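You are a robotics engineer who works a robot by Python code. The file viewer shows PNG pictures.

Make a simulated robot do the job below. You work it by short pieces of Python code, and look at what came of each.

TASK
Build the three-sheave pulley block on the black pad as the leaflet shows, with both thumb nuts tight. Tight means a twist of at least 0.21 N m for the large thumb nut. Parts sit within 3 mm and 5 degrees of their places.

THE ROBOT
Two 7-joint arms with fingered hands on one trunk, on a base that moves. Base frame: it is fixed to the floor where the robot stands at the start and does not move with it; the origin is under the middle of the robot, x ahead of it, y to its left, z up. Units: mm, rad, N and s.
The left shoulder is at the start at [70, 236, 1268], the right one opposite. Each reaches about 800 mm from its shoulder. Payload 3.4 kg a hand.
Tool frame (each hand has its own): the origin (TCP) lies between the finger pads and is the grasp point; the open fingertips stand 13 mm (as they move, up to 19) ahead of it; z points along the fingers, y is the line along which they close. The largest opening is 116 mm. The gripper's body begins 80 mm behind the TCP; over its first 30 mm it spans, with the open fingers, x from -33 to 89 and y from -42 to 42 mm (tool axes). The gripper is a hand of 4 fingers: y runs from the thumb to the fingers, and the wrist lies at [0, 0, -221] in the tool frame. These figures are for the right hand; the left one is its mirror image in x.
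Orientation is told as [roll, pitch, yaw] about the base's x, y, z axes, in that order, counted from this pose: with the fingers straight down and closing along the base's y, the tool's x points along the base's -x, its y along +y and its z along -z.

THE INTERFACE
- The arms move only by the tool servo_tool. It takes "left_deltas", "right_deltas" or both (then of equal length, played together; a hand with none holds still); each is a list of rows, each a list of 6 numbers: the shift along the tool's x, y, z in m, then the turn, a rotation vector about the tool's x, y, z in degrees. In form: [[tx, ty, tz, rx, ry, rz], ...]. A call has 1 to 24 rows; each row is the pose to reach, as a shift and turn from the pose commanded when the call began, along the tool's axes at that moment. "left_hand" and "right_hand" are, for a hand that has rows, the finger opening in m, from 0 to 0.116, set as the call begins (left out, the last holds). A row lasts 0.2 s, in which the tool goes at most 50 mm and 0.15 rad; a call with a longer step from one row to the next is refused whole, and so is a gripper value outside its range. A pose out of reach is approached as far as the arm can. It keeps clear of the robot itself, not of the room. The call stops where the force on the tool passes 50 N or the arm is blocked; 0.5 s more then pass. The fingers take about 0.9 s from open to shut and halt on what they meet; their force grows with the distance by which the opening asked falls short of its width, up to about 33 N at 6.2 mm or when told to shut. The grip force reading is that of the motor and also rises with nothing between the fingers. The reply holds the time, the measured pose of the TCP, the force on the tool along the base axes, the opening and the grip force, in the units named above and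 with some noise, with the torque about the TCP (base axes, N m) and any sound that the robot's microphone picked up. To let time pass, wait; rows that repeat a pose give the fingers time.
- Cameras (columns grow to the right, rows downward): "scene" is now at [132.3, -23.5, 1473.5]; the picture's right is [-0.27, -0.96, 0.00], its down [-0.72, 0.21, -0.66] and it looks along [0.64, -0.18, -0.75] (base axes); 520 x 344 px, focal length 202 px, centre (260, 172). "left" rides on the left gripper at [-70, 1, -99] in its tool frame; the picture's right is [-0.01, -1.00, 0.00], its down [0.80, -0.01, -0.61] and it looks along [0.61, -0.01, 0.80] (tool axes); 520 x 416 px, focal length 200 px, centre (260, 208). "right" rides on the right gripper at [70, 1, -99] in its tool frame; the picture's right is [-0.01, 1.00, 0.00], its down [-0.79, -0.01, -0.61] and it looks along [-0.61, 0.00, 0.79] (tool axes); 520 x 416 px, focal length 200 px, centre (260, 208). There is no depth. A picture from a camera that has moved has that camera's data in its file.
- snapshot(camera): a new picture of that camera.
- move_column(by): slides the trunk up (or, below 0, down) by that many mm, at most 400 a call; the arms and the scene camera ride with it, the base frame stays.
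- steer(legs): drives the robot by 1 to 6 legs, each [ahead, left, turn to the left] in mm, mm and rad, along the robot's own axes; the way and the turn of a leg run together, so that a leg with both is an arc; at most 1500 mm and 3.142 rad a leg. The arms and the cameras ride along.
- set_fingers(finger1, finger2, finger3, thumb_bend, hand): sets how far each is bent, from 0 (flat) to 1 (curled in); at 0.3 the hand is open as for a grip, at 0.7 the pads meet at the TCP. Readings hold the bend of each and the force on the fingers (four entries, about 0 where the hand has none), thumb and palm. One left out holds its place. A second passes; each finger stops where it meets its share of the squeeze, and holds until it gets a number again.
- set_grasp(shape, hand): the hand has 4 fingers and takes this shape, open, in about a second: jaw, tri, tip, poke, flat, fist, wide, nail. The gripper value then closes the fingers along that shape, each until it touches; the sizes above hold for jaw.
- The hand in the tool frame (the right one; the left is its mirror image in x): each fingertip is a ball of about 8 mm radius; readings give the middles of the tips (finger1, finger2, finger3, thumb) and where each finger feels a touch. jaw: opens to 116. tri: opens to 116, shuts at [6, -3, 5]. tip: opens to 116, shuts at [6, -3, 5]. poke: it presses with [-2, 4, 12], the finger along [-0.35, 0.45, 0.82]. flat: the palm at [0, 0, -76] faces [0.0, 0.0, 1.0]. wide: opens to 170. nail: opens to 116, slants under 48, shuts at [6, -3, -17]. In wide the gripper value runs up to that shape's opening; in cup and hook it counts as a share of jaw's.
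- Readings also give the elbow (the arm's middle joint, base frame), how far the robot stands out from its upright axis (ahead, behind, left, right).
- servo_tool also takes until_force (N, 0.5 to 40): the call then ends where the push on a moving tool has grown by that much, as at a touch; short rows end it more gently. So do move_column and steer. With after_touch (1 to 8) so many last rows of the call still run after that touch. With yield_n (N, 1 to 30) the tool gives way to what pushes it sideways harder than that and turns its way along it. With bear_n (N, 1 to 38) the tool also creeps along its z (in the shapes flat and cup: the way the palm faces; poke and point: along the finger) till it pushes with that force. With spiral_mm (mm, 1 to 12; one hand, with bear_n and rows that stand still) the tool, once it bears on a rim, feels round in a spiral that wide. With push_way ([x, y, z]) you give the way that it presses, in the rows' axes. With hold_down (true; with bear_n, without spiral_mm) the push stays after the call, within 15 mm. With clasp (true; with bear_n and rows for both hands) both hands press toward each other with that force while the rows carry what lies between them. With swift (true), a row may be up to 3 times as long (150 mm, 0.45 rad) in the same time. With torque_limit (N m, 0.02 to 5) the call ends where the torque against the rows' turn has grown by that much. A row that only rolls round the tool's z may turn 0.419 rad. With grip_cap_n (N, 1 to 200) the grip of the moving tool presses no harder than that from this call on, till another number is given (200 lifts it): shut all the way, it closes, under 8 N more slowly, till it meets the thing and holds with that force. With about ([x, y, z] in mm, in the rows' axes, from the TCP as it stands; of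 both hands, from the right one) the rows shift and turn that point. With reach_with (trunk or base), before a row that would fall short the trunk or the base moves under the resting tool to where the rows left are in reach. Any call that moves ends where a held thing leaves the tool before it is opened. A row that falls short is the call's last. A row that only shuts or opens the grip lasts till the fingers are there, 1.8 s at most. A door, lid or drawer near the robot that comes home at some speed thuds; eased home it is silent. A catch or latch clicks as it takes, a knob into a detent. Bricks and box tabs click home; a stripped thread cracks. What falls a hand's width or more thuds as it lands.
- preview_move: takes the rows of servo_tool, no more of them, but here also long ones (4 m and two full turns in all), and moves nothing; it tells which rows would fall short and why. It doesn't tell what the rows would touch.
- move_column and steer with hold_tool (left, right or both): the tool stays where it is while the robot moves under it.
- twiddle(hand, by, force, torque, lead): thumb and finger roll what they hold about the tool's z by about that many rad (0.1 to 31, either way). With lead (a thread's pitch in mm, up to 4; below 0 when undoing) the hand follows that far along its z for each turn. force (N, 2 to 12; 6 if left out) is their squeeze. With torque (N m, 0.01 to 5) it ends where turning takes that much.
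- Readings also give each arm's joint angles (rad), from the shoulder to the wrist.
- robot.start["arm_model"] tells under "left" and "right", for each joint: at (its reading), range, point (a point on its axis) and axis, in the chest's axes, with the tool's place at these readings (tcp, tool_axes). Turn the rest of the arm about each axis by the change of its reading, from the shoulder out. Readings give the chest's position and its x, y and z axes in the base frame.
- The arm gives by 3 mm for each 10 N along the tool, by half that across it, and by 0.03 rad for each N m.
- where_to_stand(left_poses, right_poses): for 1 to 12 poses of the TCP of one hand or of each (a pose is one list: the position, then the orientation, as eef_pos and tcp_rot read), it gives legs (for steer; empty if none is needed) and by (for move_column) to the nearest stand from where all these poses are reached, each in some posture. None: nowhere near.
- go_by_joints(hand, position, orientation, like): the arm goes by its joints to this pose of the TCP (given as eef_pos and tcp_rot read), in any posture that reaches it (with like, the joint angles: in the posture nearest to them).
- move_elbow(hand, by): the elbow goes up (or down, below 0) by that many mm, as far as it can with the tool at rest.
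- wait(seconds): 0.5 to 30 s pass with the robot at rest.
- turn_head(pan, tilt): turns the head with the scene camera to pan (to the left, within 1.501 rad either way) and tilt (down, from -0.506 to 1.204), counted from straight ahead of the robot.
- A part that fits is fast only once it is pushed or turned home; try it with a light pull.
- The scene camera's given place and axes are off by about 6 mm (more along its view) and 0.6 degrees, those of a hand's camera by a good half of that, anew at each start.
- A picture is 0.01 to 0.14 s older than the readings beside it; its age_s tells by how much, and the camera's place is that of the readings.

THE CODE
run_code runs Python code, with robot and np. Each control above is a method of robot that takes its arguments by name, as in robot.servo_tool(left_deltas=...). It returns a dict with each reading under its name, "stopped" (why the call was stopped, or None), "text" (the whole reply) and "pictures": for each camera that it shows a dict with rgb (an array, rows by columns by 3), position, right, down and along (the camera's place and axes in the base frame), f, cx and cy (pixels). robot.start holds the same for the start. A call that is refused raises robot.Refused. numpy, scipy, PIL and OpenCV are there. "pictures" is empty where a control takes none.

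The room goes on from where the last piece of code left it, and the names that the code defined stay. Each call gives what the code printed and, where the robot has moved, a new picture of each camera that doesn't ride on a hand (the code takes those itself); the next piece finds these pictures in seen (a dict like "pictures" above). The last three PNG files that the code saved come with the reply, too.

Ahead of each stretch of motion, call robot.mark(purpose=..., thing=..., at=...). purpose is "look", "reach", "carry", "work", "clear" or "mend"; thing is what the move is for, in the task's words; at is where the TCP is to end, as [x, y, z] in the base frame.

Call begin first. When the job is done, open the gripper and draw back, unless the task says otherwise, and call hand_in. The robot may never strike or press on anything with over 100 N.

Request:
begin()

```text
The code runs in /workdir/runs/start0.
clock: 0.0
left_eef_pos: [403.0, 82.0, 1216.0]
left_tcp_rot: [0.0, 0.001, 0.001]
left_ft_force: [0.4, -0.1, 0.3]
left_ft_torque: [-0.03, -0.01, -0.01]
left_width: 115.9
left_grip_force: 0.0
left_shape: jaw
left_bend: [0.3, 0.3, 0.3, 0.3]
left_finger forces: [0.1, 0.0, 0.0, 0.0, 0.0, 0.0]
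left_fingertips: [[-19.2, 66.0, 4.6], [18.9, 65.4, 4.7], [19.3, -66.0, 4.6], [-18.7, -65.4, 4.6]]
left_joint angles: [1.874, 0.559, -1.379, 1.81, -1.225, 1.841, -0.244]
left_elbow: [306.6, 358.2, 1347.0]
right_eef_pos: [352.7, -279.9, 1195.3]
right_tcp_rot: [0.0, 0.001, 0.001]
right_ft_force: [0.2, 0.7, 0.2]
right_ft_torque: [0.0, -0.03, -0.01]
right_width: 116.0
right_grip_force: 0.0
right_shape: jaw
right_bend: [0.3, 0.3, 0.3, 0.3]
right_finger forces: [0.0, 0.0, 0.0, 0.1, 0.0, 0.0]
right_fingertips: [[18.9, 65.6, 5.2], [-19.5, 65.3, 6.2], [-18.5, -65.8, 5.7], [18.7, -66.1, 4.8]]
right_joint angles: [0.066, 2.368, 0.202, 2.176, -0.759, 1.33, 2.131]
right_elbow: [85.5, -423.4, 1468.8]
trunk travel left (down, up): [-775.0, 165.0]
robot x, y, heading: [-2.6, -2.9, 0.0]
stands out: [499.0, 263.0, 421.0, 500.0]
chest position: [3.2, -0.1, 1267.9]
chest axes: [[1.0, 0.0, -0.0022], [0.0, 1.0, 0.0006], [0.0022, -0.0006, 1.0]]
head pan, tilt: [-0.278, 0.845]
at 0 s; pictures: scene
```

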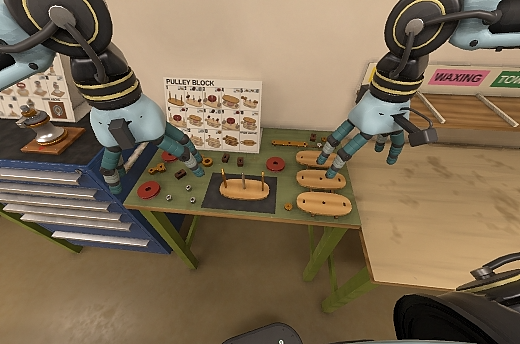

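```python
from PIL import Image
import numpy as np, cv2, json
print(robot.start.keys())
def save(p,name,scale=3,crop=None):
    im=p['rgb'] if isinstance(p,dict) else p
    if crop: im=im[crop[1]:crop[3],crop[0]:crop[2]]
    Image.fromarray(np.asarray(im).astype(np.uint8)).resize((int(im.shape[1]*scale),int(im.shape[0]*scale)),Image.LANCZOS).save(name)
def snap(c):
    r=robot.snapshot(camera=c)
    return r['pictures'][c]
S0=snap('scene');L0=snap('left');R0=snap('right')
for p in (S0,L0,R0): print({k:v for k,v in p.items() if k!='rgb'})
save(S0,'s.png',5,(110,60,380,240));save(L0,'l.png',2.5);save(R0,'r.png',2.5)
print(robot.start['arm_model'])
```

```text
dict_keys(['stopped', 'text', 'clock', 'left_eef_pos', 'left_tcp_rot', 'left_ft_force', 'left_ft_torque', 'left_width', 'left_grip_force', 'left_shape', 'left_bend', 'left_finger forces', 'left_fingertips', 'left_joint angles', 'left_elbow', 'right_eef_pos', 'right_tcp_rot', 'right_ft_force', 'right_ft_torque', 'right_width', 'right_grip_force', 'right_shape', 'right_bend', 'right_finger forces', 'right_fingertips', 'right_joint angles', 'right_elbow', 'trunk travel left (down, up)', 'robot x, y, heading', 'stands out', 'chest position', 'chest axes', 'head pan, tilt', 'pictures', 'arm_model'])
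{'position': array([ 132.3,  -23.5, 1473.5]), 'right': array([-0.2747, -0.9615,  0.    ]), 'down': array([-0.7203,  0.2058, -0.6624]), 'along': array([ 0.6369, -0.182 , -0.7491]), 'f': 202.2, 'cx': 260.0, 'cy': 172.0, 'age_s': 0.031}
{'position': array([ 475.3,   82. , 1315.9]), 'right': array([ 9.1e-03, -1.0e+00,  8.0e-04]), 'down': array([-0.7943, -0.0067,  0.6076]), 'along': array([-0.6076, -0.0061, -0.7942]), 'f': 200.2, 'cx': 260.0, 'cy': 208.0, 'age_s': 0.021}
{'position': array([ 281.3, -281. , 1295.7]), 'right': array([8.7e-03, 1.0e+00, 9.0e-04]), 'down': array([ 0.796 , -0.0075,  0.6052]), 'along': array([ 0.6052, -0.0046, -0.796 ]), 'f': 200.2, 'cx': 260.0, 'cy': 208.0, 'age_s': 0.023}
{'left': {'at': [1.87483, 0.55781, -1.37794, 1.8106, -1.22557, 1.8422, -0.2447], 'range': [[-1.15192, 2.96706], [-0.40143, 2.56563], [-2.56563, 2.56563], [0.03491, 2.51327], [-2.86234, 2.86234], [-2.00713, 2.00713], [-3.00197, 3.00197]], 'point': [[67.3, 170.0, 0.1], [67.3, 236.9, 0.1], [133.6, 280.3, 21.1], [301.0, 357.8, 79.7], [349.2, 276.1, 115.3], [397.2, 83.3, 170.9], [397.4, 83.2, 115.9]], 'axis': [[0.0, -1.0, 0.0006], [-0.3015, 0.0006, 0.9535], [-0.8089, -0.5295, -0.2555], [0.3926, -0.1631, -0.9051], [-0.2329, 0.9344, -0.2695], [0.9701, 0.2427, 0.0031], [-0.0034, 0.0007, 1.0]], 'slides': [False, False, False, False, False, False, False], 'tcp': [398.0, 83.1, -50.5], 'tool_axes': [[-1.0, -0.0005, -0.0034], [-0.0005, 1.0, -0.0007], [0.0034, -0.0007, -1.0]]}, 'right': {'at': [0.0672, 2.36911, 0.20316, 2.17625, -0.75922, 1.33029, 2.1307], 'range': [[-1.15192, 2.96706], [-0.40143, 2.56563], [-2.56563, 2.56563], [0.03491, 2.51327], [-2.86234, 2.86234], [-2.00713, 2.00713], [-3.00197, 3.00197]], 'point': [[67.3, -168.4, 0.3], [67.3, -235.3, 0.4], [63.2, -292.5, 59.0], [81.4, -421.9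, 201.9], [176.0, -385.9, 199.2], [346.0, -279.4, 150.6], [346.2, -279.5, 95.6]], 'axis': [[0.0, -1.0, 0.0006], [-0.9976, 0.0, -0.0693], [-0.0496, -0.6974, 0.7149], [-0.2486, 0.7019, 0.6675], [0.8236, 0.5159, -0.2357], [-0.5313, 0.8472, -0.0021], [0.0033, -0.0004, -1.0]], 'slides': [False, False, False, False, False, False, False], 'tcp': [346.7, -279.5, -70.8], 'tool_axes': [[-1.0, -0.0002, -0.0033], [-0.0002, 1.0, -0.0004], [0.0033, -0.0004, -1.0]]}}
at 0 s; pictures: s.png, l.png, r.png
```

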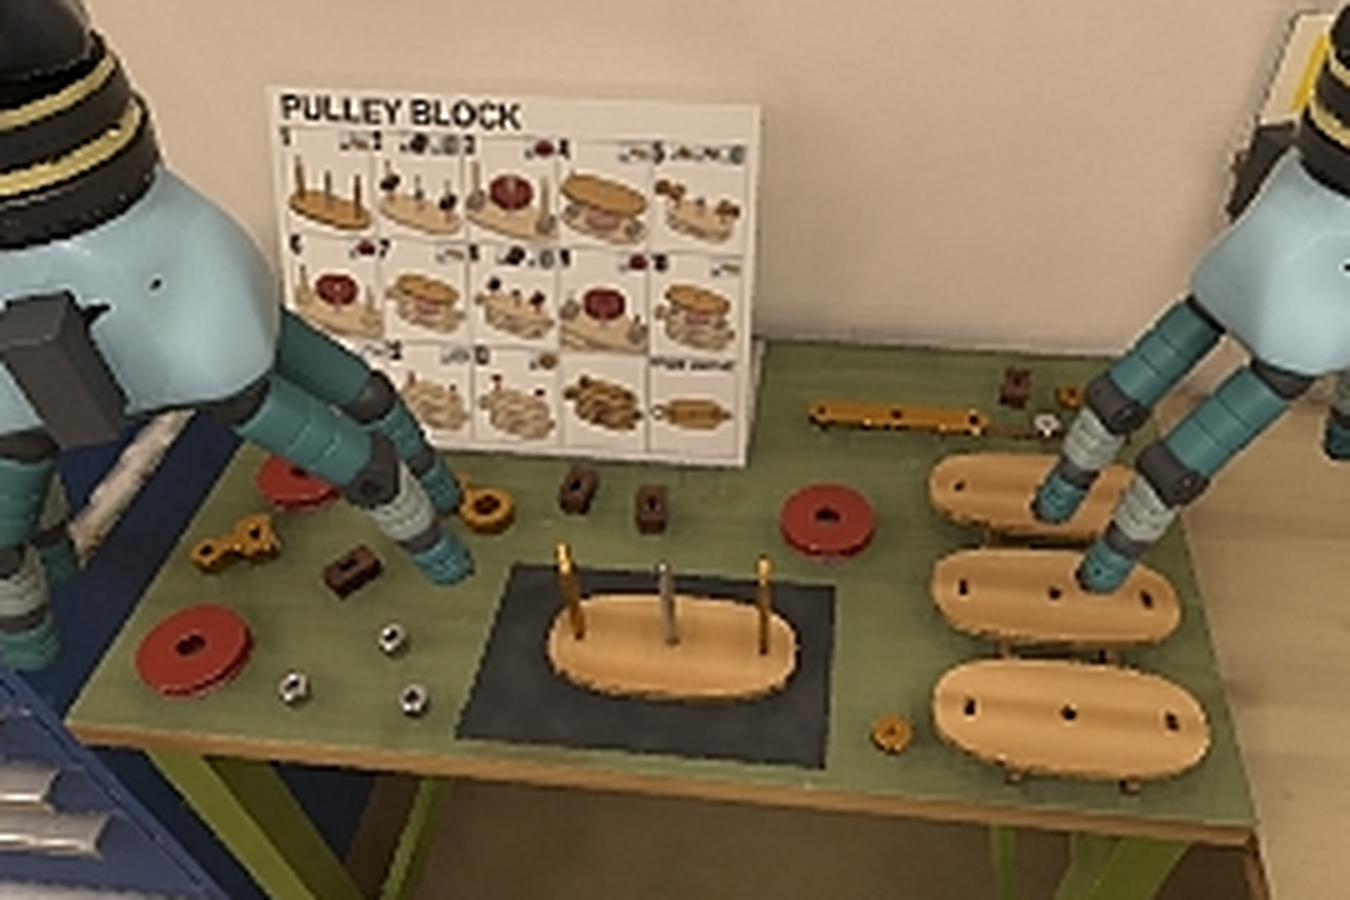

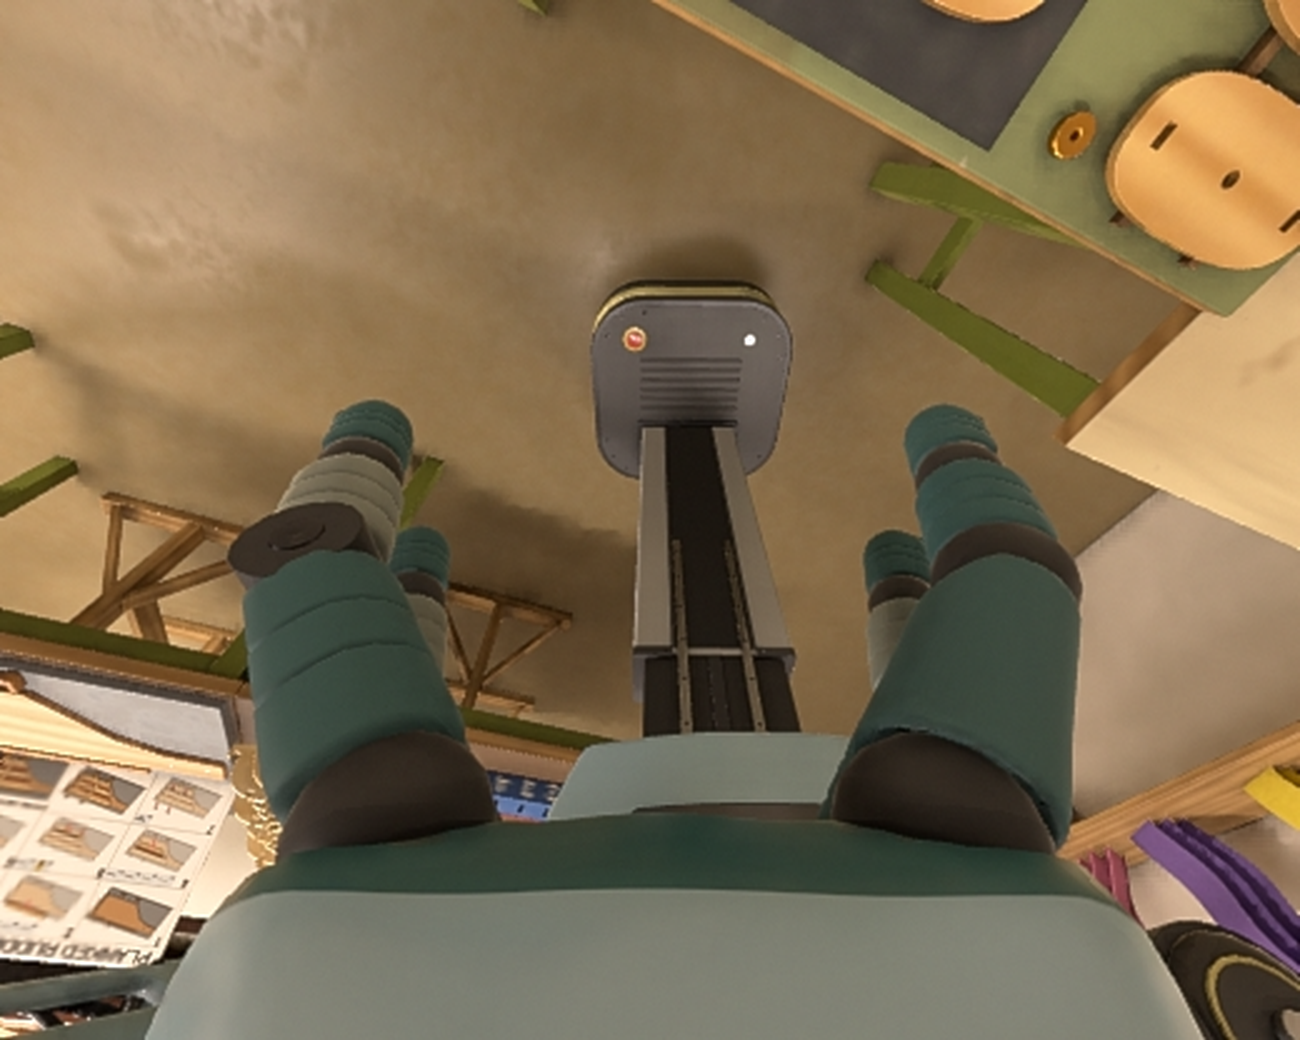

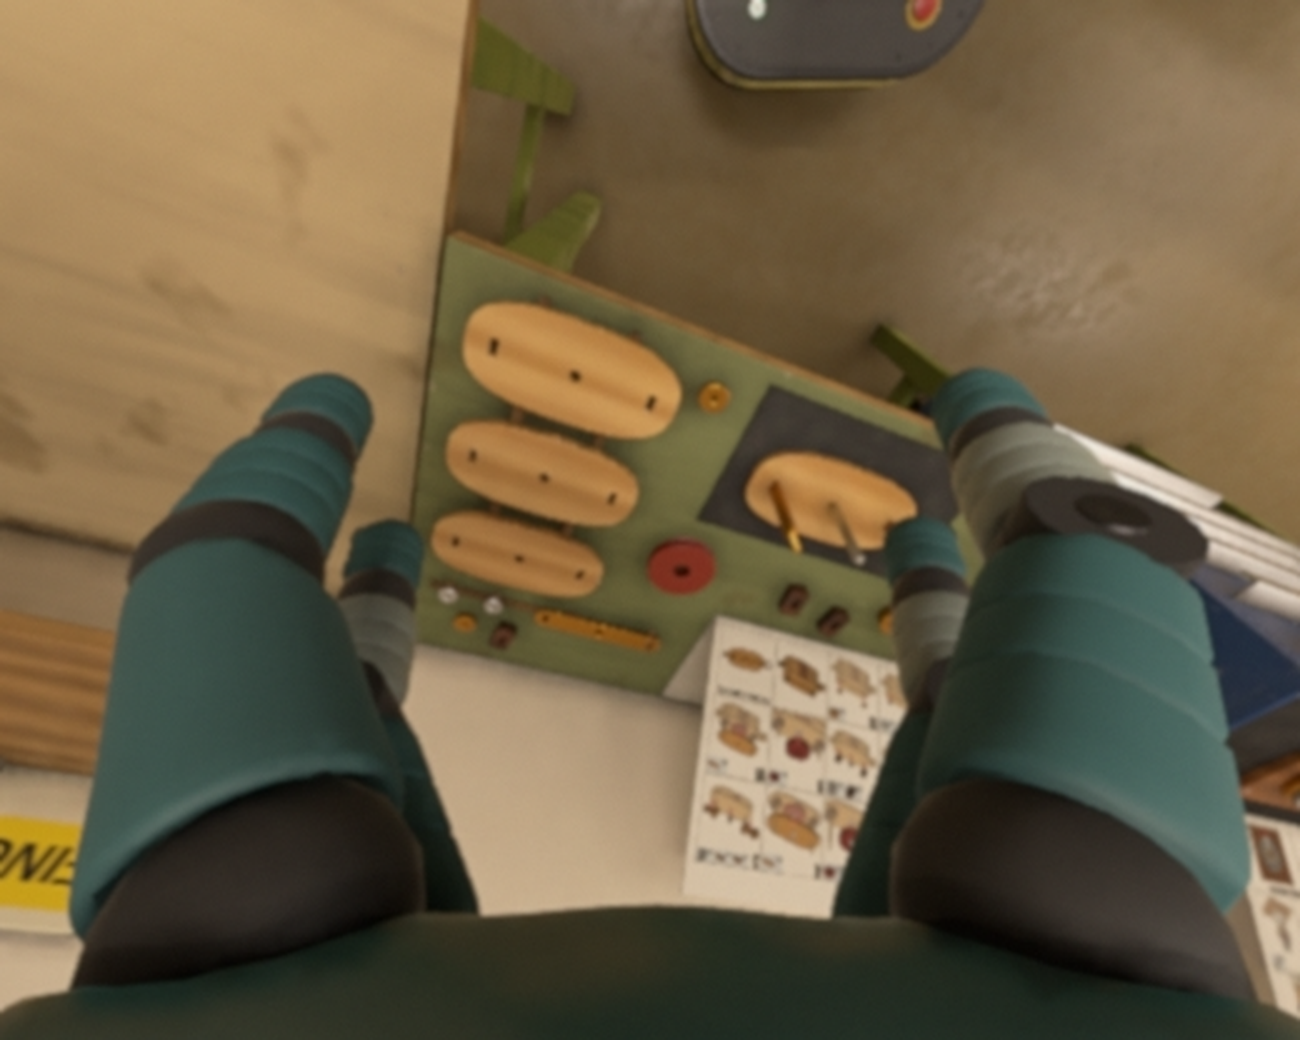

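```python
def ray(p,u,v):
    d=p['along']+p['right']*(u-p['cx'])/p['f']+p['down']*(v-p['cy'])/p['f']
    return np.array(p['position'],float),d/np.linalg.norm(d)
def onz(p,u,v,z):
    o,d=ray(p,u,v); return o+d*(z-o[2])/d[2]
def proj(p,X):
    q=np.asarray(X,float)-p['position']; z=q@p['along']
    return np.stack([p['cx']+p['f']*(q@p['right'])/z,p['cy']+p['f']*(q@p['down'])/z],-1)
def tri(obs):
    A=np.zeros((3,3));b=np.zeros(3)
    for p,u,v in obs:
        o,d=ray(p,u,v);M=np.eye(3)-np.outer(d,d);A+=M;b+=M@o
    X=np.linalg.solve(A,b)
    return X.round(1),[ (proj(p,X)-[u,v]).round(1).tolist() for p,u,v in obs]
s=lambda u,v:(S0,110+u/5,60+v/5); l=lambda u,v:(L0,u/2.5,v/2.5); r=lambda u,v:(R0,u/2.5,v/2.5)
print('padFR',tri([s(826,767),r(773,385),l(989,150)]))
print('padBR',tri([s(835,588),r(698,519)]))
print('nut',tri([s(891,733),r(713,396),l(1075,134)]))
print('cheek hole',tri([s(1069,713),r(575,376),l(1231,179)]))
print('sheave',tri([s(828,516),r(682,570)]))
print('table FR',tri([s(1253,824),r(451,236),l(1228,316)]))
print('rod R top',tri([s(765,562),r(797,549)]))
print('rod M top',tri([s(663,566),r(861,561)]))
print('leaf BR',tri([s(745,465),r(717,617)]))
print('leaf TR',tri([s(760,105),r(683,892)]))
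```

```text
padFR (array([ 465.8, -171.2,  849.3]), [[-0.8, -0.5], [-1.6, 0.7], [-1.7, 2.7]])
padBR (array([ 612.6, -230.8,  855.8]), [[-0.1, -0.4], [-0.0, -0.7]])
nut (array([ 475.7, -225.7,  853.7]), [[-0.1, -0.4], [-1.1, 1.3], [-3.1, 2.8]])
cheek hole (array([ 451.2, -350.9,  862.4]), [[-0.0, -0.4], [-0.8, 1.1], [-3.1, 1.9]])
sheave (array([ 678.3, -246.9,  867.7]), [[-0.0, -0.3], [0.0, -0.4]])
table FR (array([ 346.4, -441.7,  840.7]), [[0.5, -0.1], [-0.3, 3.0], [-3.4, 1.8]])
rod R top (array([ 562. , -156.3,  966. ]), [[-0.1, -0.6], [-0.0, -0.9]])
rod M top (array([587. , -91.3, 954.6]), [[-0.1, -0.5], [0.0, -0.8]])
leaf BR (array([ 764.1, -199.3,  861.9]), [[-0.0, -0.5], [0.1, -0.7]])
leaf TR (array([ 897.8, -251.3, 1115.4]), [[0.2, -0.6], [0.3, -0.9]])
at 0 s; pictures: none, as the robot has not moved
```

```python
def ortho(p,c,yaw,z,w=800,h=500,res=0.5):
    # top view: up = direction yaw, right = to the right of it
    f=np.array([np.cos(yaw),np.sin(yaw),0]);rt=np.array([np.sin(yaw),-np.cos(yaw),0])
    W=int(w/res);H=int(h/res)
    a=(np.arange(W)+.5-W/2)*res;b=-(np.arange(H)+.5-H/2)*res
    X=np.array([c[0],c[1],z])+a[None,:,None]*rt+b[:,None,None]*f
    uv=proj(p,X).astype(np.float32)-0.5
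    return cv2.remap(np.asarray(p['rgb']).astype(np.uint8),uv[...,0],uv[...,1],cv2.INTER_CUBIC)
def avg(c,n=6):
    ps=[snap(c) for i in range(n)]
    p=dict(ps[-1]);p['rgb']=np.mean([q['rgb'].astype(float) for q in ps],0).round().astype(np.uint8)
    return p
S0=avg('scene');R0=avg('right')
Image.fromarray(ortho(S0,(640,-130),-0.385,852,900,560,0.6)).save('s.png')
Image.fromarray(ortho(R0,(640,-130),-0.385,852,900,560,0.6)).save('r.png')
save(S0,'l.png',12,(160,72,268,158))
for nm,(u,v) in dict(FL=(68,722),FR=(1253,824),BL=(240,450),BR=(1110,360),pad1=(515,565),pad2=(835,588),pad3=(826,767),pad4=(456,738)).items(): print(nm,onz(*s(u,v),850).round())
```

```text
FL [648. 341. 850.]
FR [ 343. -434.  850.]
BL [919. 235. 850.]
BR [ 820. -594.  850.]
pad1 [710.  12. 850.]
pad2 [ 615. -232.  850.]
pad3 [ 463. -173.  850.]
pad4 [557.  73. 850.]
at 0 s; pictures: s.png, r.png, l.png
```

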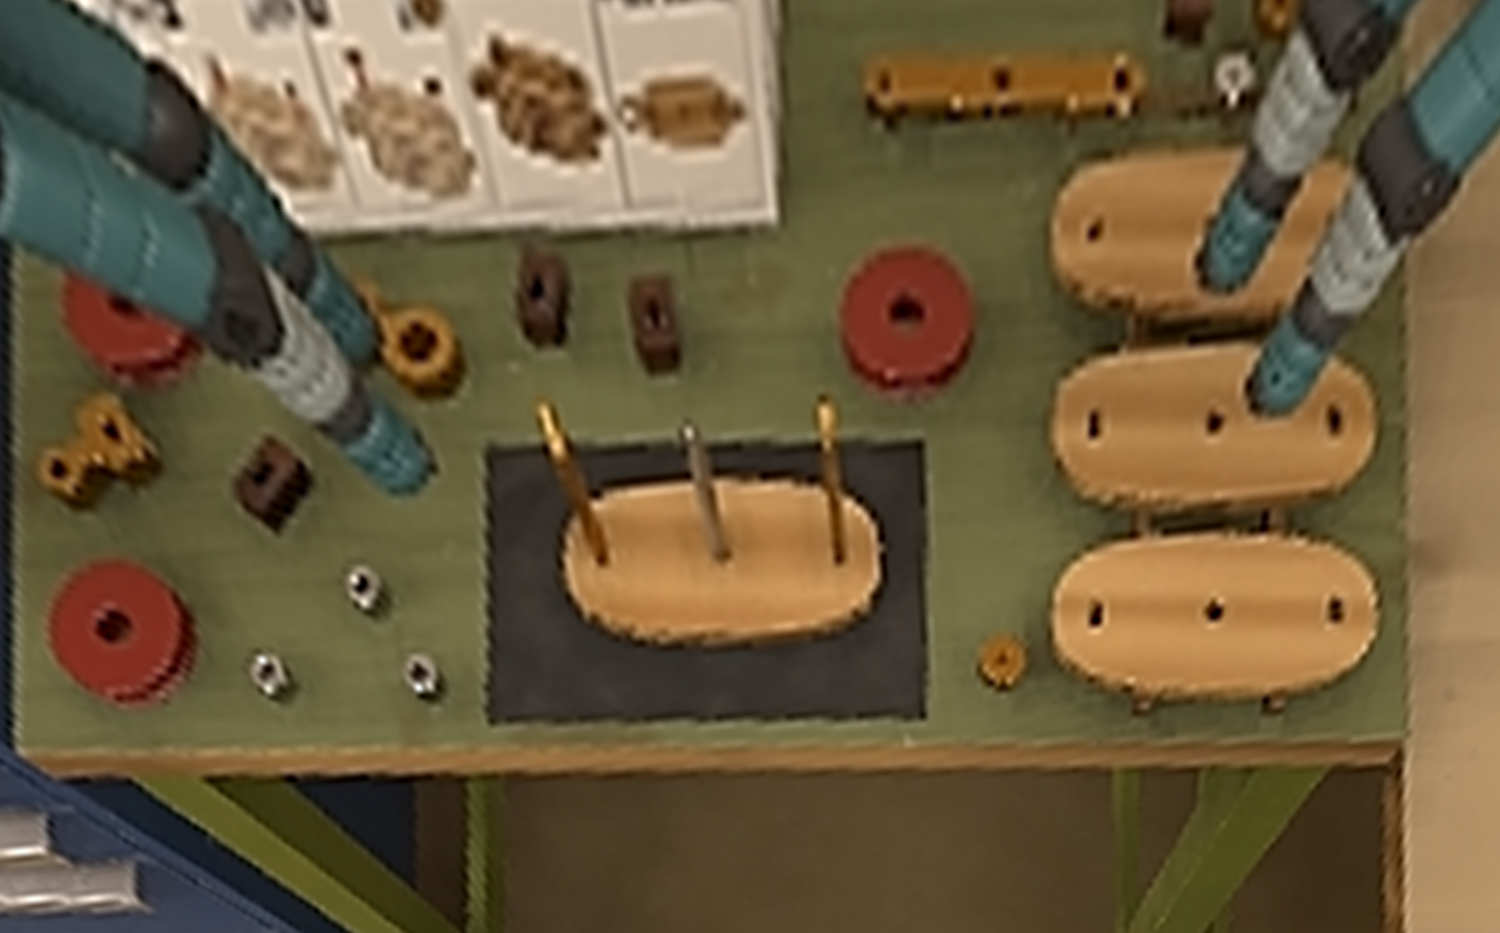

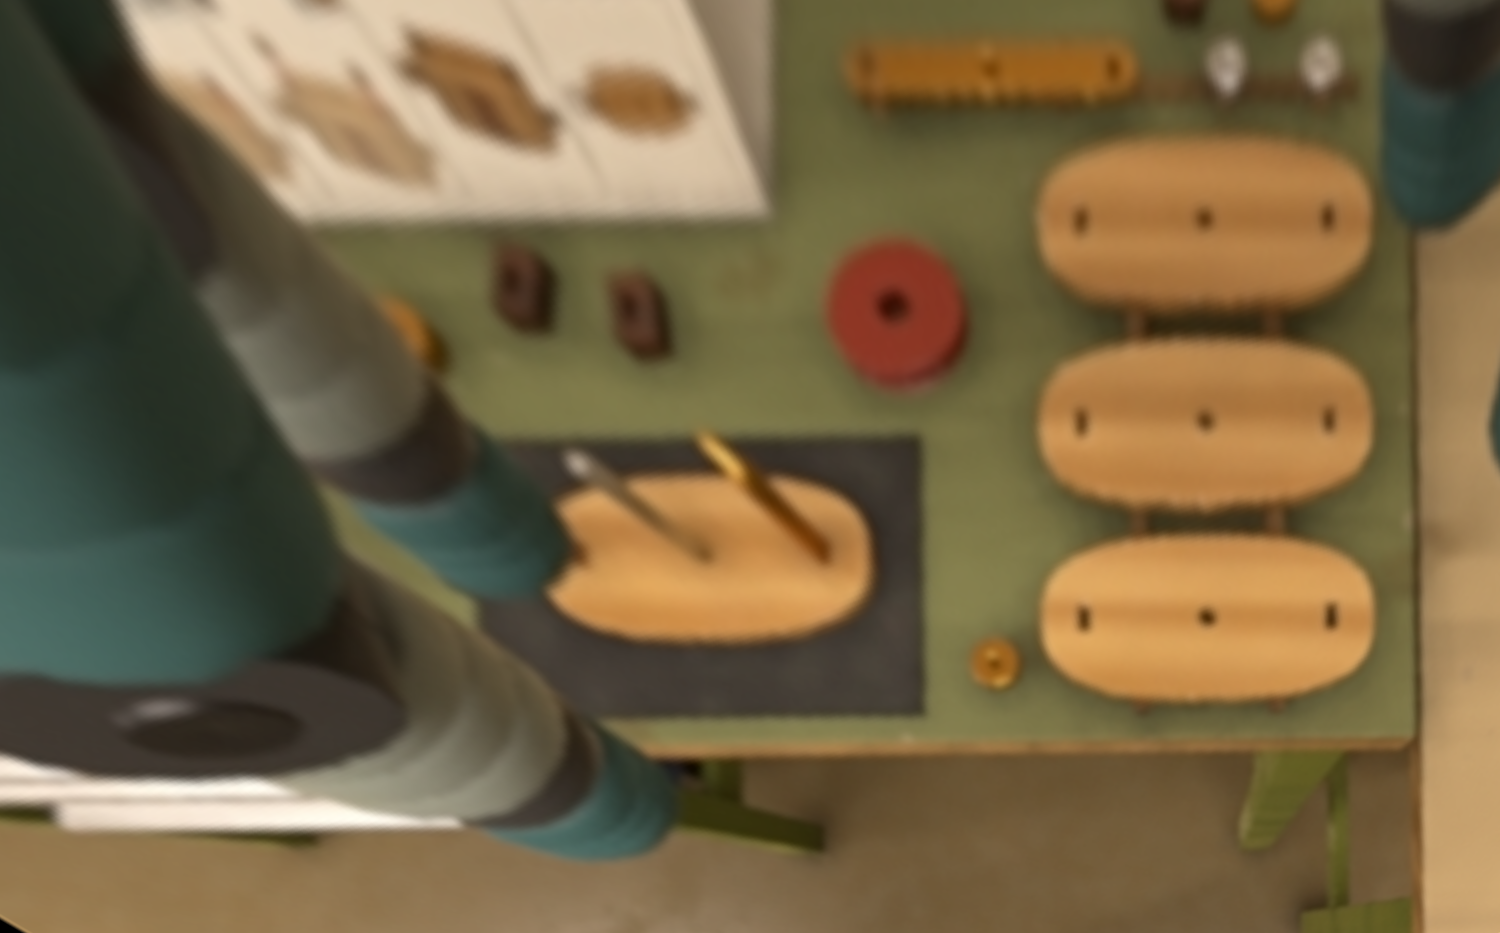

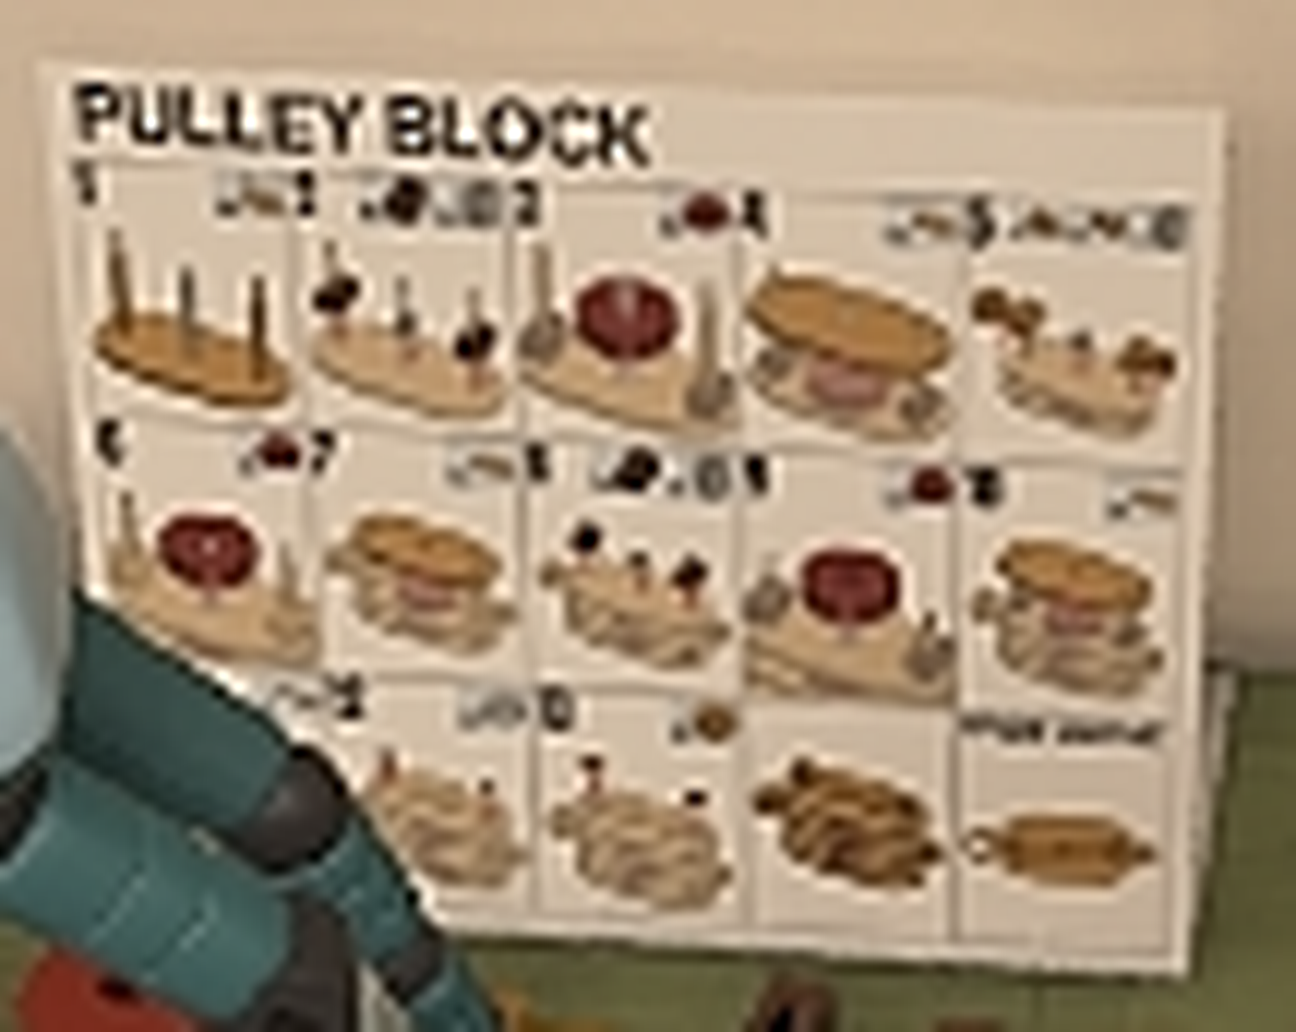

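```python
print('base front',tri([l(690,283),r(830,86)]), tri([l(635,339),r(922,8)]), tri([l(749,340),r(758,8)]))
for z in (200,260): print(z,[onz(*l(u,v),z).round() for u,v in [(690,296),(595,350),(790,350),(642,428),(735,428)]])
for nm,uv in dict(legL=(190,268),legR=(307,280),legR2=(327,310),x=(333,285)).items(): print(nm,onz(S0,*uv,0).round())
YAW=-0.372; PC=np.array([586,-80,0.])
Fw=np.array([np.cos(YAW),np.sin(YAW),0]);Lf=np.array([-np.sin(YAW),np.cos(YAW),0]);UP=np.array([0,0,1.])
def W(f,l_,z): return PC+f*Fw+l_*Lf+z*UP
def T(X): X=np.asarray(X,float)-PC; return np.array([X@Fw,X@Lf,X[2]])
for nm,uv in dict(legL=(190,268),legR=(307,280),legR2=(327,310)).items(): print(nm,T(onz(S0,*uv,0)).round())
print(T([0,0,0]))
lp=[list(W(*p))+[0,0,YAW] for p in [(-33,351,860),(150,343,860),(0,0,1000),(0,-70,1000),(0,-70,870),(148,31,860)]]
rp=[list(W(*p))+[0,0,YAW] for p in [(340,-338,860),(297,-172,860),(-21,-303,860),(0,70,1000),(0,0,870)]]
r_=robot.where_to_stand(left_poses=[[float(x) for x in p] for p in lp],right_poses=[[float(x) for x in p] for p in rp]); print(r_)
save(S0,'s.png',2.8)
```

```text
base front (array([229.1,   4.5, 228.7]), [[-1.3, 3.1], [-2.3, 4.5]]) (array([138.9, 111.7, 270.8]), [[-0.5, 1.2], [-1.4, 2.2]]) (array([ 136.5, -124.6,  264.6]), [[-0.7, 1.2], [-1.0, 2.4]])
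200 [array([212.,  -5., 200.]), array([ 97., 200., 200.]), array([ 101., -234.,  200.]), array([-93.,  96., 200.]), array([ -91., -133.,  200.])]
260 [array([226.,  -0., 260.]), array([118., 194., 260.]), array([ 121., -217.,  260.]), array([-63.,  95., 260.]), array([ -61., -122.,  260.])]
legL [673. 321.   0.]
legR [ 384. -418.    0.]
legR2 [ 199. -465.    0.]
x [ 310. -569.    0.]
legL [-65. 405.   0.]
legR [ -65. -389.    0.]
legR2 [-221. -500.    0.]
[-574.99726781 -138.47072619    0.        ]
{'stopped': None, 'text': 'legs: [[375.0, -75.0, 0.0]]\nby: 100.0', 'legs': [[375.0, -75.0, 0.0]], 'by': 100.0, 'pictures': {}}
at 0 s; pictures: scene, s.png
```

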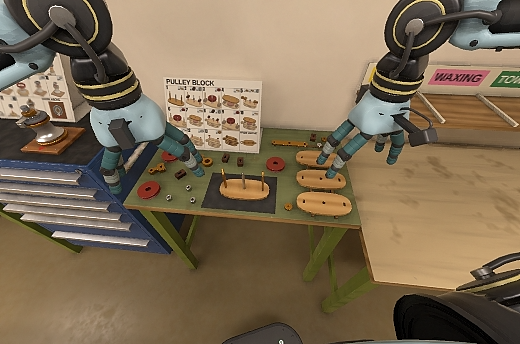

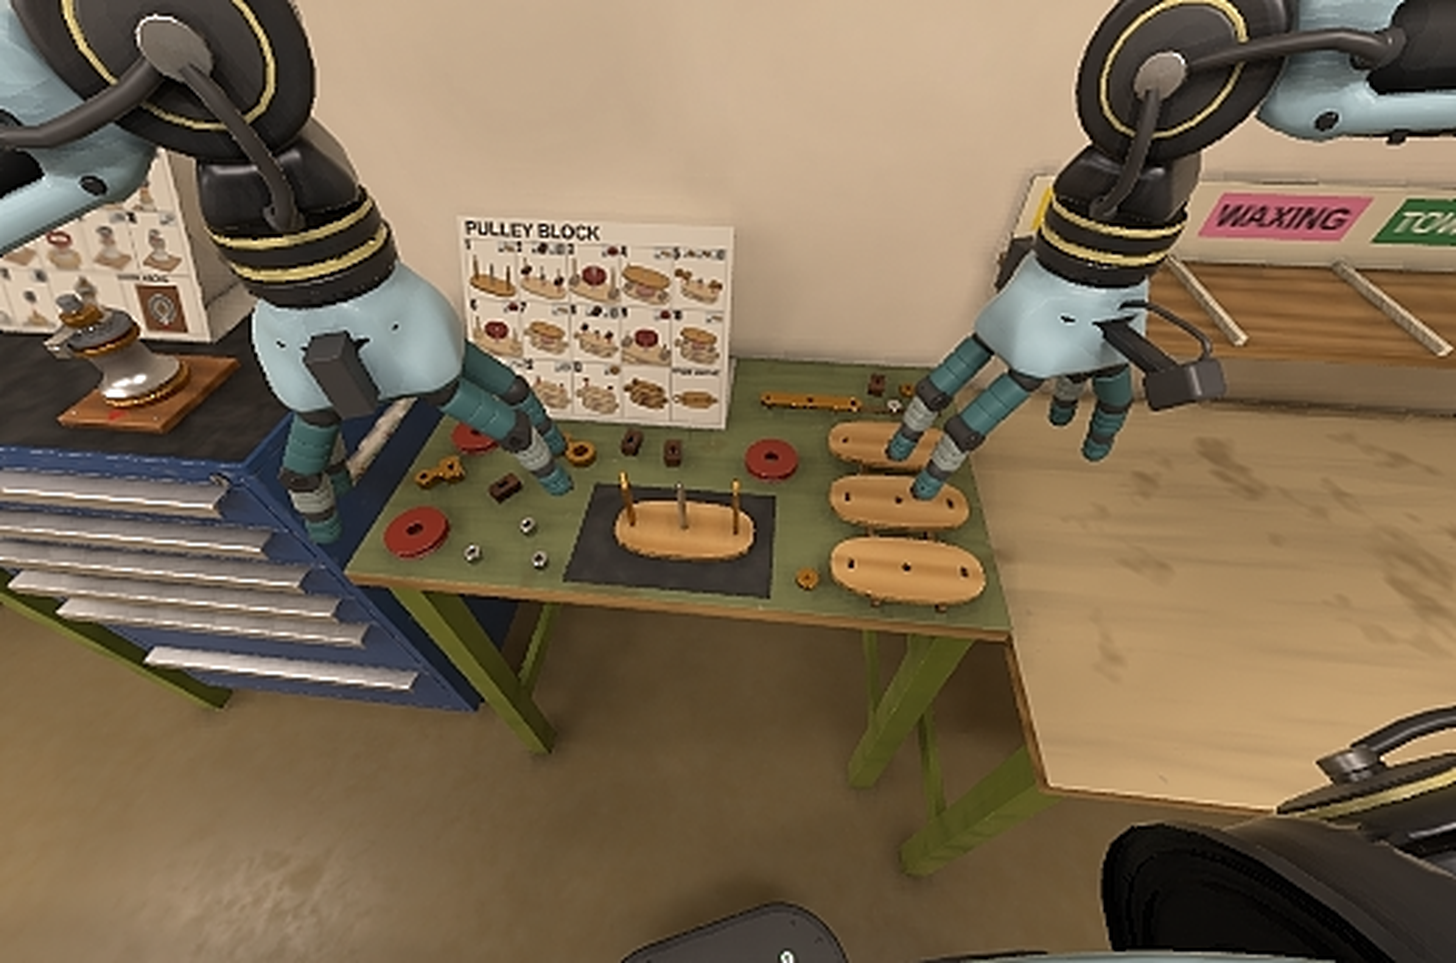

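```python
from scipy.spatial.transform import Rotation as Rot
from scipy.optimize import least_squares
AM=robot.start['arm_model']
RD=np.diag([-1.,1,-1])
def R_of(rpy): return Rot.from_euler('xyz',rpy).as_matrix()@RD
def rpy_of(R): return Rot.from_matrix(R@RD).as_euler('xyz')
def fk(h,q,pts=False):
    m=AM[h];R=np.eye(3);t=np.zeros(3);P=[]
    for i in range(7):
        a=np.array(m['axis'][i]);a=a/np.linalg.norm(a);p=np.array(m['point'][i])
        P.append(R@p+t)
        Ri=Rot.from_rotvec(a*(q[i]-m['at'][i])).as_matrix()
        t=R@(p-Ri@p)+t;R=R@Ri
    out=(R@np.array(m['tcp'])+t,R@np.array(m['tool_axes']).T)
    return out+(P,) if pts else out
def ik(h,p,R,q0,wreg=3.):
    rg=np.array(AM[h]['range']);lo,hi=rg[:,0]+.03,rg[:,1]-.03
    q0=np.clip(q0,lo+1e-3,hi-1e-3)
    def f(q):
        pp,RR=fk(h,q)
        return np.r_[pp-p,300*Rot.from_matrix(RR@R.T).as_rotvec(),wreg*(q-q0)]
    r=least_squares(f,q0,bounds=(lo,hi),max_nfev=60)
    return r.x,np.linalg.norm(r.fun[:6])
np.set_printoptions(precision=2,suppress=True,linewidth=160)
def Rz(a): return Rot.from_euler('z',a).as_matrix()
chest=np.array([-280,-50,1268.])
for h,pts in dict(left=[(0,70,1010),(0,70,880),(0,-70,1000),(0,-70,880),(-33,351,865),(150,343,865),(148,31,865)],right=[(0,0,1010),(0,0,880),(0,70,960),(340,-338,860),(335,-288,865),(297,-172,865),(-21,-303,865),(210,-303,865),(-48,-175,860)]).items():
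    for p in pts:
        out=[]
        for yaw in (0,90,-90,180):
            q,e=ik(h,np.array(p)-chest,Rz(np.radians(yaw))@RD,np.array(AM[h]['at']))
            out.append((yaw,round(e),q.round(1).tolist()) if yaw in(0,) else (yaw,round(e),round(q[6],1)))
        print(h,p,out)
```

```text
left (0, 70, 1010) [(0, 0, [1.5, 0.9, -1.7, 2.5, -1.7, 1.5, 0.1]), (90, 0, np.float64(1.6)), (-90, 0, np.float64(-1.5)), (180, 6, np.float64(3.0))]
left (0, 70, 880) [(0, 0, [1.3, 0.8, -1.9, 2.3, -2.1, 1.3, 0.0]), (90, 0, np.float64(1.5)), (-90, 0, np.float64(-1.4)), (180, 0, np.float64(3.0))]
left (0, -70, 1000) [(0, 0, [1.5, 0.3, -1.7, 2.1, -1.7, 1.5, 0.3]), (90, 0, np.float64(1.8)), (-90, 0, np.float64(-1.3)), (180, 0, np.float64(2.6))]
left (0, -70, 880) [(0, 0, [1.3, 0.2, -1.9, 1.9, -2.0, 1.4, 0.2]), (90, 0, np.float64(1.7)), (-90, 0, np.float64(-1.3)), (180, 0, np.float64(3.0))]
left (-33, 351, 865) [(0, 0, [1.2, 1.8, -2.0, 2.2, -2.0, 1.0, -1.0]), (90, 0, np.float64(0.6)), (-90, 0, np.float64(-2.6)), (180, 0, np.float64(2.1))]
left (150, 343, 865) [(0, 0, [1.3, 1.2, -1.8, 1.6, -1.7, 1.1, -1.1]), (90, 0, np.float64(0.5)), (-90, 0, np.float64(-2.7)), (180, 0, np.float64(2.0))]
left (148, 31, 865) [(0, 0, [1.3, 0.5, -1.8, 1.7, -1.8, 1.2, -0.3]), (90, 0, np.float64(1.2)), (-90, 0, np.float64(-1.9)), (180, 0, np.float64(2.7))]
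right (0, 0, 1010) [(0, 123, [-1.1, 2.5, 1.1, 2.3, -1.3, 1.0, 3.0]), (90, 112, np.float64(1.7)), (-90, 112, np.float64(1.7)), (180, 112, np.float64(0.1))]
right (0, 0, 880) [(0, 171, [-1.1, 2.5, 0.8, 2.3, -1.5, 0.7, 3.0]), (90, 164, np.float64(1.7)), (-90, 164, np.float64(1.7)), (180, 164, np.float64(0.2))]
right (0, 70, 960) [(0, 190, [-1.1, 2.5, 1.0, 2.3, -1.3, 0.8, 3.0]), (90, 184, np.float64(1.7)), (-90, 184, np.float64(1.7)), (180, 184, np.float64(0.1))]
right (340, -338, 860) [(0, 115, [-1.1, 2.5, 0.4, 1.5, -1.0, 0.6, 2.0]), (90, 115, np.float64(0.4)), (-90, 132, np.float64(3.0)), (180, 115, np.float64(-1.2))]
right (335, -288, 865) [(0, 121, [-1.1, 2.5, 0.5, 1.5, -1.1, 0.7, 2.1]), (90, 121, np.float64(0.5)), (-90, 146, np.float64(3.0)), (180, 121, np.float64(-1.0))]
right (297, -172, 865) [(0, 142, [-1.1, 2.5, 0.6, 1.7, -1.3, 0.7, 2.4]), (90, 142, np.float64(0.9)), (-90, 185, np.float64(3.0)), (180, 142, np.float64(-0.7))]
right (-21, -303, 865) [(0, 8, [-1.1, 2.1, 0.3, 2.4, -2.1, 0.8, 3.0]), (90, 0, np.float64(1.6)), (-90, 0, np.float64(1.9)), (180, 0, np.float64(0.3))]
right (210, -303, 865) [(0, 44, [-1.1, 2.5, 0.4, 1.7, -1.2, 0.6, 2.3]), (90, 44, np.float64(0.7)), (-90, 93, np.float64(3.0)), (180, 44, np.float64(-0.9))]
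right (-48, -175, 860) [(0, 84, [-1.1, 2.5, 0.5, 2.3, -1.7, 0.6, 3.0]), (90, 61, np.float64(1.9)), (-90, 61, np.float64(1.9)), (180, 61, np.float64(0.3))]
at 0 s; pictures: none, as the robot has not moved
```

```python
qL=np.array([1.5,0.8,-1.8,2.0,-1.8,1.4,0.3])
p,R,P=fk('left',qL,True); print(p,R,P[3])
import itertools
M=np.diag([1,-1,1.])
for sg in itertools.product([1,-1],repeat=4):
    q=qL*np.array([1,1,sg[0],1,sg[1],sg[2],sg[3]])
    p2,R2,P2=fk('right',q,True)
    if np.linalg.norm(p2-M@p)<20: print(sg,p2,R2.round(2).tolist(),P2[3])
```

```text
[ 412.48  163.67 -315.57] [[-0.8  -0.59  0.04]
 [-0.59  0.8   0.08]
 [-0.08  0.04 -1.  ]] [276.86 413.58 -20.91]
(1, 1, 1, 1) [ 412.5  -162.62 -315.39] [[0.8, -0.59, 0.04], [-0.59, -0.8, -0.08], [0.08, 0.04, -1.0]] [ 276.87 -412.07  -20.48]
(1, 1, 1, -1) [ 412.55 -162.6  -315.39] [[1.0, -0.03, 0.04], [-0.03, -1.0, -0.08], [0.04, 0.08, -1.0]] [ 276.87 -412.07  -20.48]
at 0 s; pictures: none, as the robot has not moved
```

```python
for q4 in (0.035,0.3,0.5,0.8,2.2,2.4,2.51):
    q=qL.copy();q[3]=q4;p,R,P=fk('left',q,True);print(q4,np.linalg.norm(P[5]-P[1]).round())
LP=np.array([(-59,171,860),(-59,171,930),(-59,263,930),(-33,351,950),(-7,205,950),(150,343,865),(160,98,865),(148,31,865),(0,70,1030),(0,-70,1020),(0,0,1000),(0,-70,875)],float)
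RP=np.array([(-21,-303,960),(210,-303,865),(-48,-175,920),(150,-119,865),(297,-172,865),(300,-368,865),(335,-288,865),(340,-338,860),(0,0,1030),(0,0,880),(0,70,980)],float)
res=[]
for hd in (0,0.1,0.2,0.3,0.372):
  best=None
  for F in range(-400,-220,10):
    for L in range(-150,80,10):
      for z in range(1200,1430,10):
        sl=np.array([F,L,z])+Rz(hd)@[70,236,0];sr=np.array([F,L,z])+Rz(hd)@[70,-236,0]
        d=np.r_[np.linalg.norm(LP+[0,0,221]-sl,axis=1),np.linalg.norm(RP+[0,0,221]-sr,axis=1)]
        m=min(d.min()-240,575-d.max())
        if best is None or m>best[0]: best=(round(m),F,L,z,d.round())
  print(hd,best)
```

```text
0.035 578.0
0.3 579.0
0.5 573.0
0.8 554.0
2.2 314.0
2.4 264.0
2.51 235.0
0 (-6, -230, -40, 1370, array([307., 242., 250., 282., 251., 445., 439., 450., 236., 336., 294., 414., 236., 467., 274., 449., 548., 548., 571., 581., 340., 417., 417.]))
0.1 (2, -230, -40, 1390, array([335., 271., 277., 305., 282., 473., 471., 481., 266., 360., 321., 441., 242., 463., 280., 444., 538., 542., 562., 572., 331., 417., 411.]))
0.2 (13, -230, -140, 1410, array([367., 306., 338., 385., 328., 538., 491., 487., 264., 320., 300., 416., 253., 462., 332., 481., 556., 526., 558., 561., 408., 486., 489.]))
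0.3 (16, -230, -40, 1420, array([383., 322., 325., 351., 336., 526., 527., 536., 318., 403., 369., 485., 256., 455., 291., 432., 519., 531., 545., 558., 312., 413., 395.]))
0.372 (20, -230, -20, 1420, array([393., 335., 332., 354., 349., 535., 544., 555., 340., 427., 391., 505., 261., 450., 283., 416., 505., 528., 537., 553., 284., 392., 368.]))
at 0 s; pictures: none, as the robot has not moved
```

```python
tgt=W(-295,-60,0);th=YAW+0.15
V=np.array([[np.sin(th),-(1-np.cos(th))],[1-np.cos(th),np.sin(th)]])/th
al=np.linalg.solve(V,tgt[:2]);print(tgt,th,al)
lend=tgt+Rz(th)@np.array([403,82,1216.])
robot.mark(purpose='reach',thing='pulley block parts on the bench',at=[float(x) for x in lend])
st=robot.steer(legs=[[float(al[0]),float(al[1]),float(th)]]);print(st['text'])
S1=avg('scene');L1=avg('left',3);R1=avg('right',3)
save(S1,'s.png',3);save(L1,'l.png',2.5);save(R1,'r.png',2.5)
```

```text
[289.37 -28.67   0.  ] -0.222 [291.36   3.57]
clock: 2.8
left_eef_pos: [702.5, -41.7, 1215.7]
left_tcp_rot: [0.001, 0.001, -0.226]
left_ft_force: [0.9, -0.6, -0.3]
left_ft_torque: [0.0, -0.02, -0.01]
left_width: 115.9
left_grip_force: 0.0
left_shape: jaw
left_bend: [0.3, 0.3, 0.3, 0.3]
left_finger forces: [0.0, 0.0, 0.0, 0.1, 0.1, 0.0]
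left_fingertips: [[-19.2, 66.0, 4.6], [18.9, 65.4, 4.7], [19.3, -66.0, 4.6], [-18.7, -65.4, 4.6]]
left_joint angles: [1.874, 0.557, -1.379, 1.808, -1.225, 1.843, -0.246]
left_elbow: [666.9, 248.4, 1347.5]
right_eef_pos: [570.1, -382.2, 1195.7]
right_tcp_rot: [0.002, 0.004, -0.228]
right_ft_force: [0.1, -0.8, -0.7]
right_ft_torque: [-0.02, 0.04, -0.01]
right_width: 116.0
right_grip_force: 0.0
right_shape: jaw
right_bend: [0.3, 0.3, 0.3, 0.3]
right_finger forces: [0.0, 0.0, 0.1, 0.0, 0.0, 0.0]
right_fingertips: [[18.9, 65.6, 5.2], [-19.5, 65.3, 6.2], [-18.5, -65.8, 5.7], [18.7, -66.1, 4.8]]
right_joint angles: [0.065, 2.37, 0.204, 2.175, -0.757, 1.33, 2.129]
right_elbow: [277.6, -459.3, 1465.8]
trunk travel left (down, up): [-775.0, 165.0]
robot x, y, heading: [288.9, -28.0, -0.23]
stands out: [501.0, 263.0, 420.0, 500.0]
chest position: [293.3, -29.3, 1268.8]
chest axes: [[0.9742, -0.2255, -0.0033], [0.2255, 0.9742, 0.0007], [0.0031, -0.0014, 1.0]]
head pan, tilt: [-0.278, 0.845]
at 3 s; pictures: scene, s.png, l.png, r.png
```

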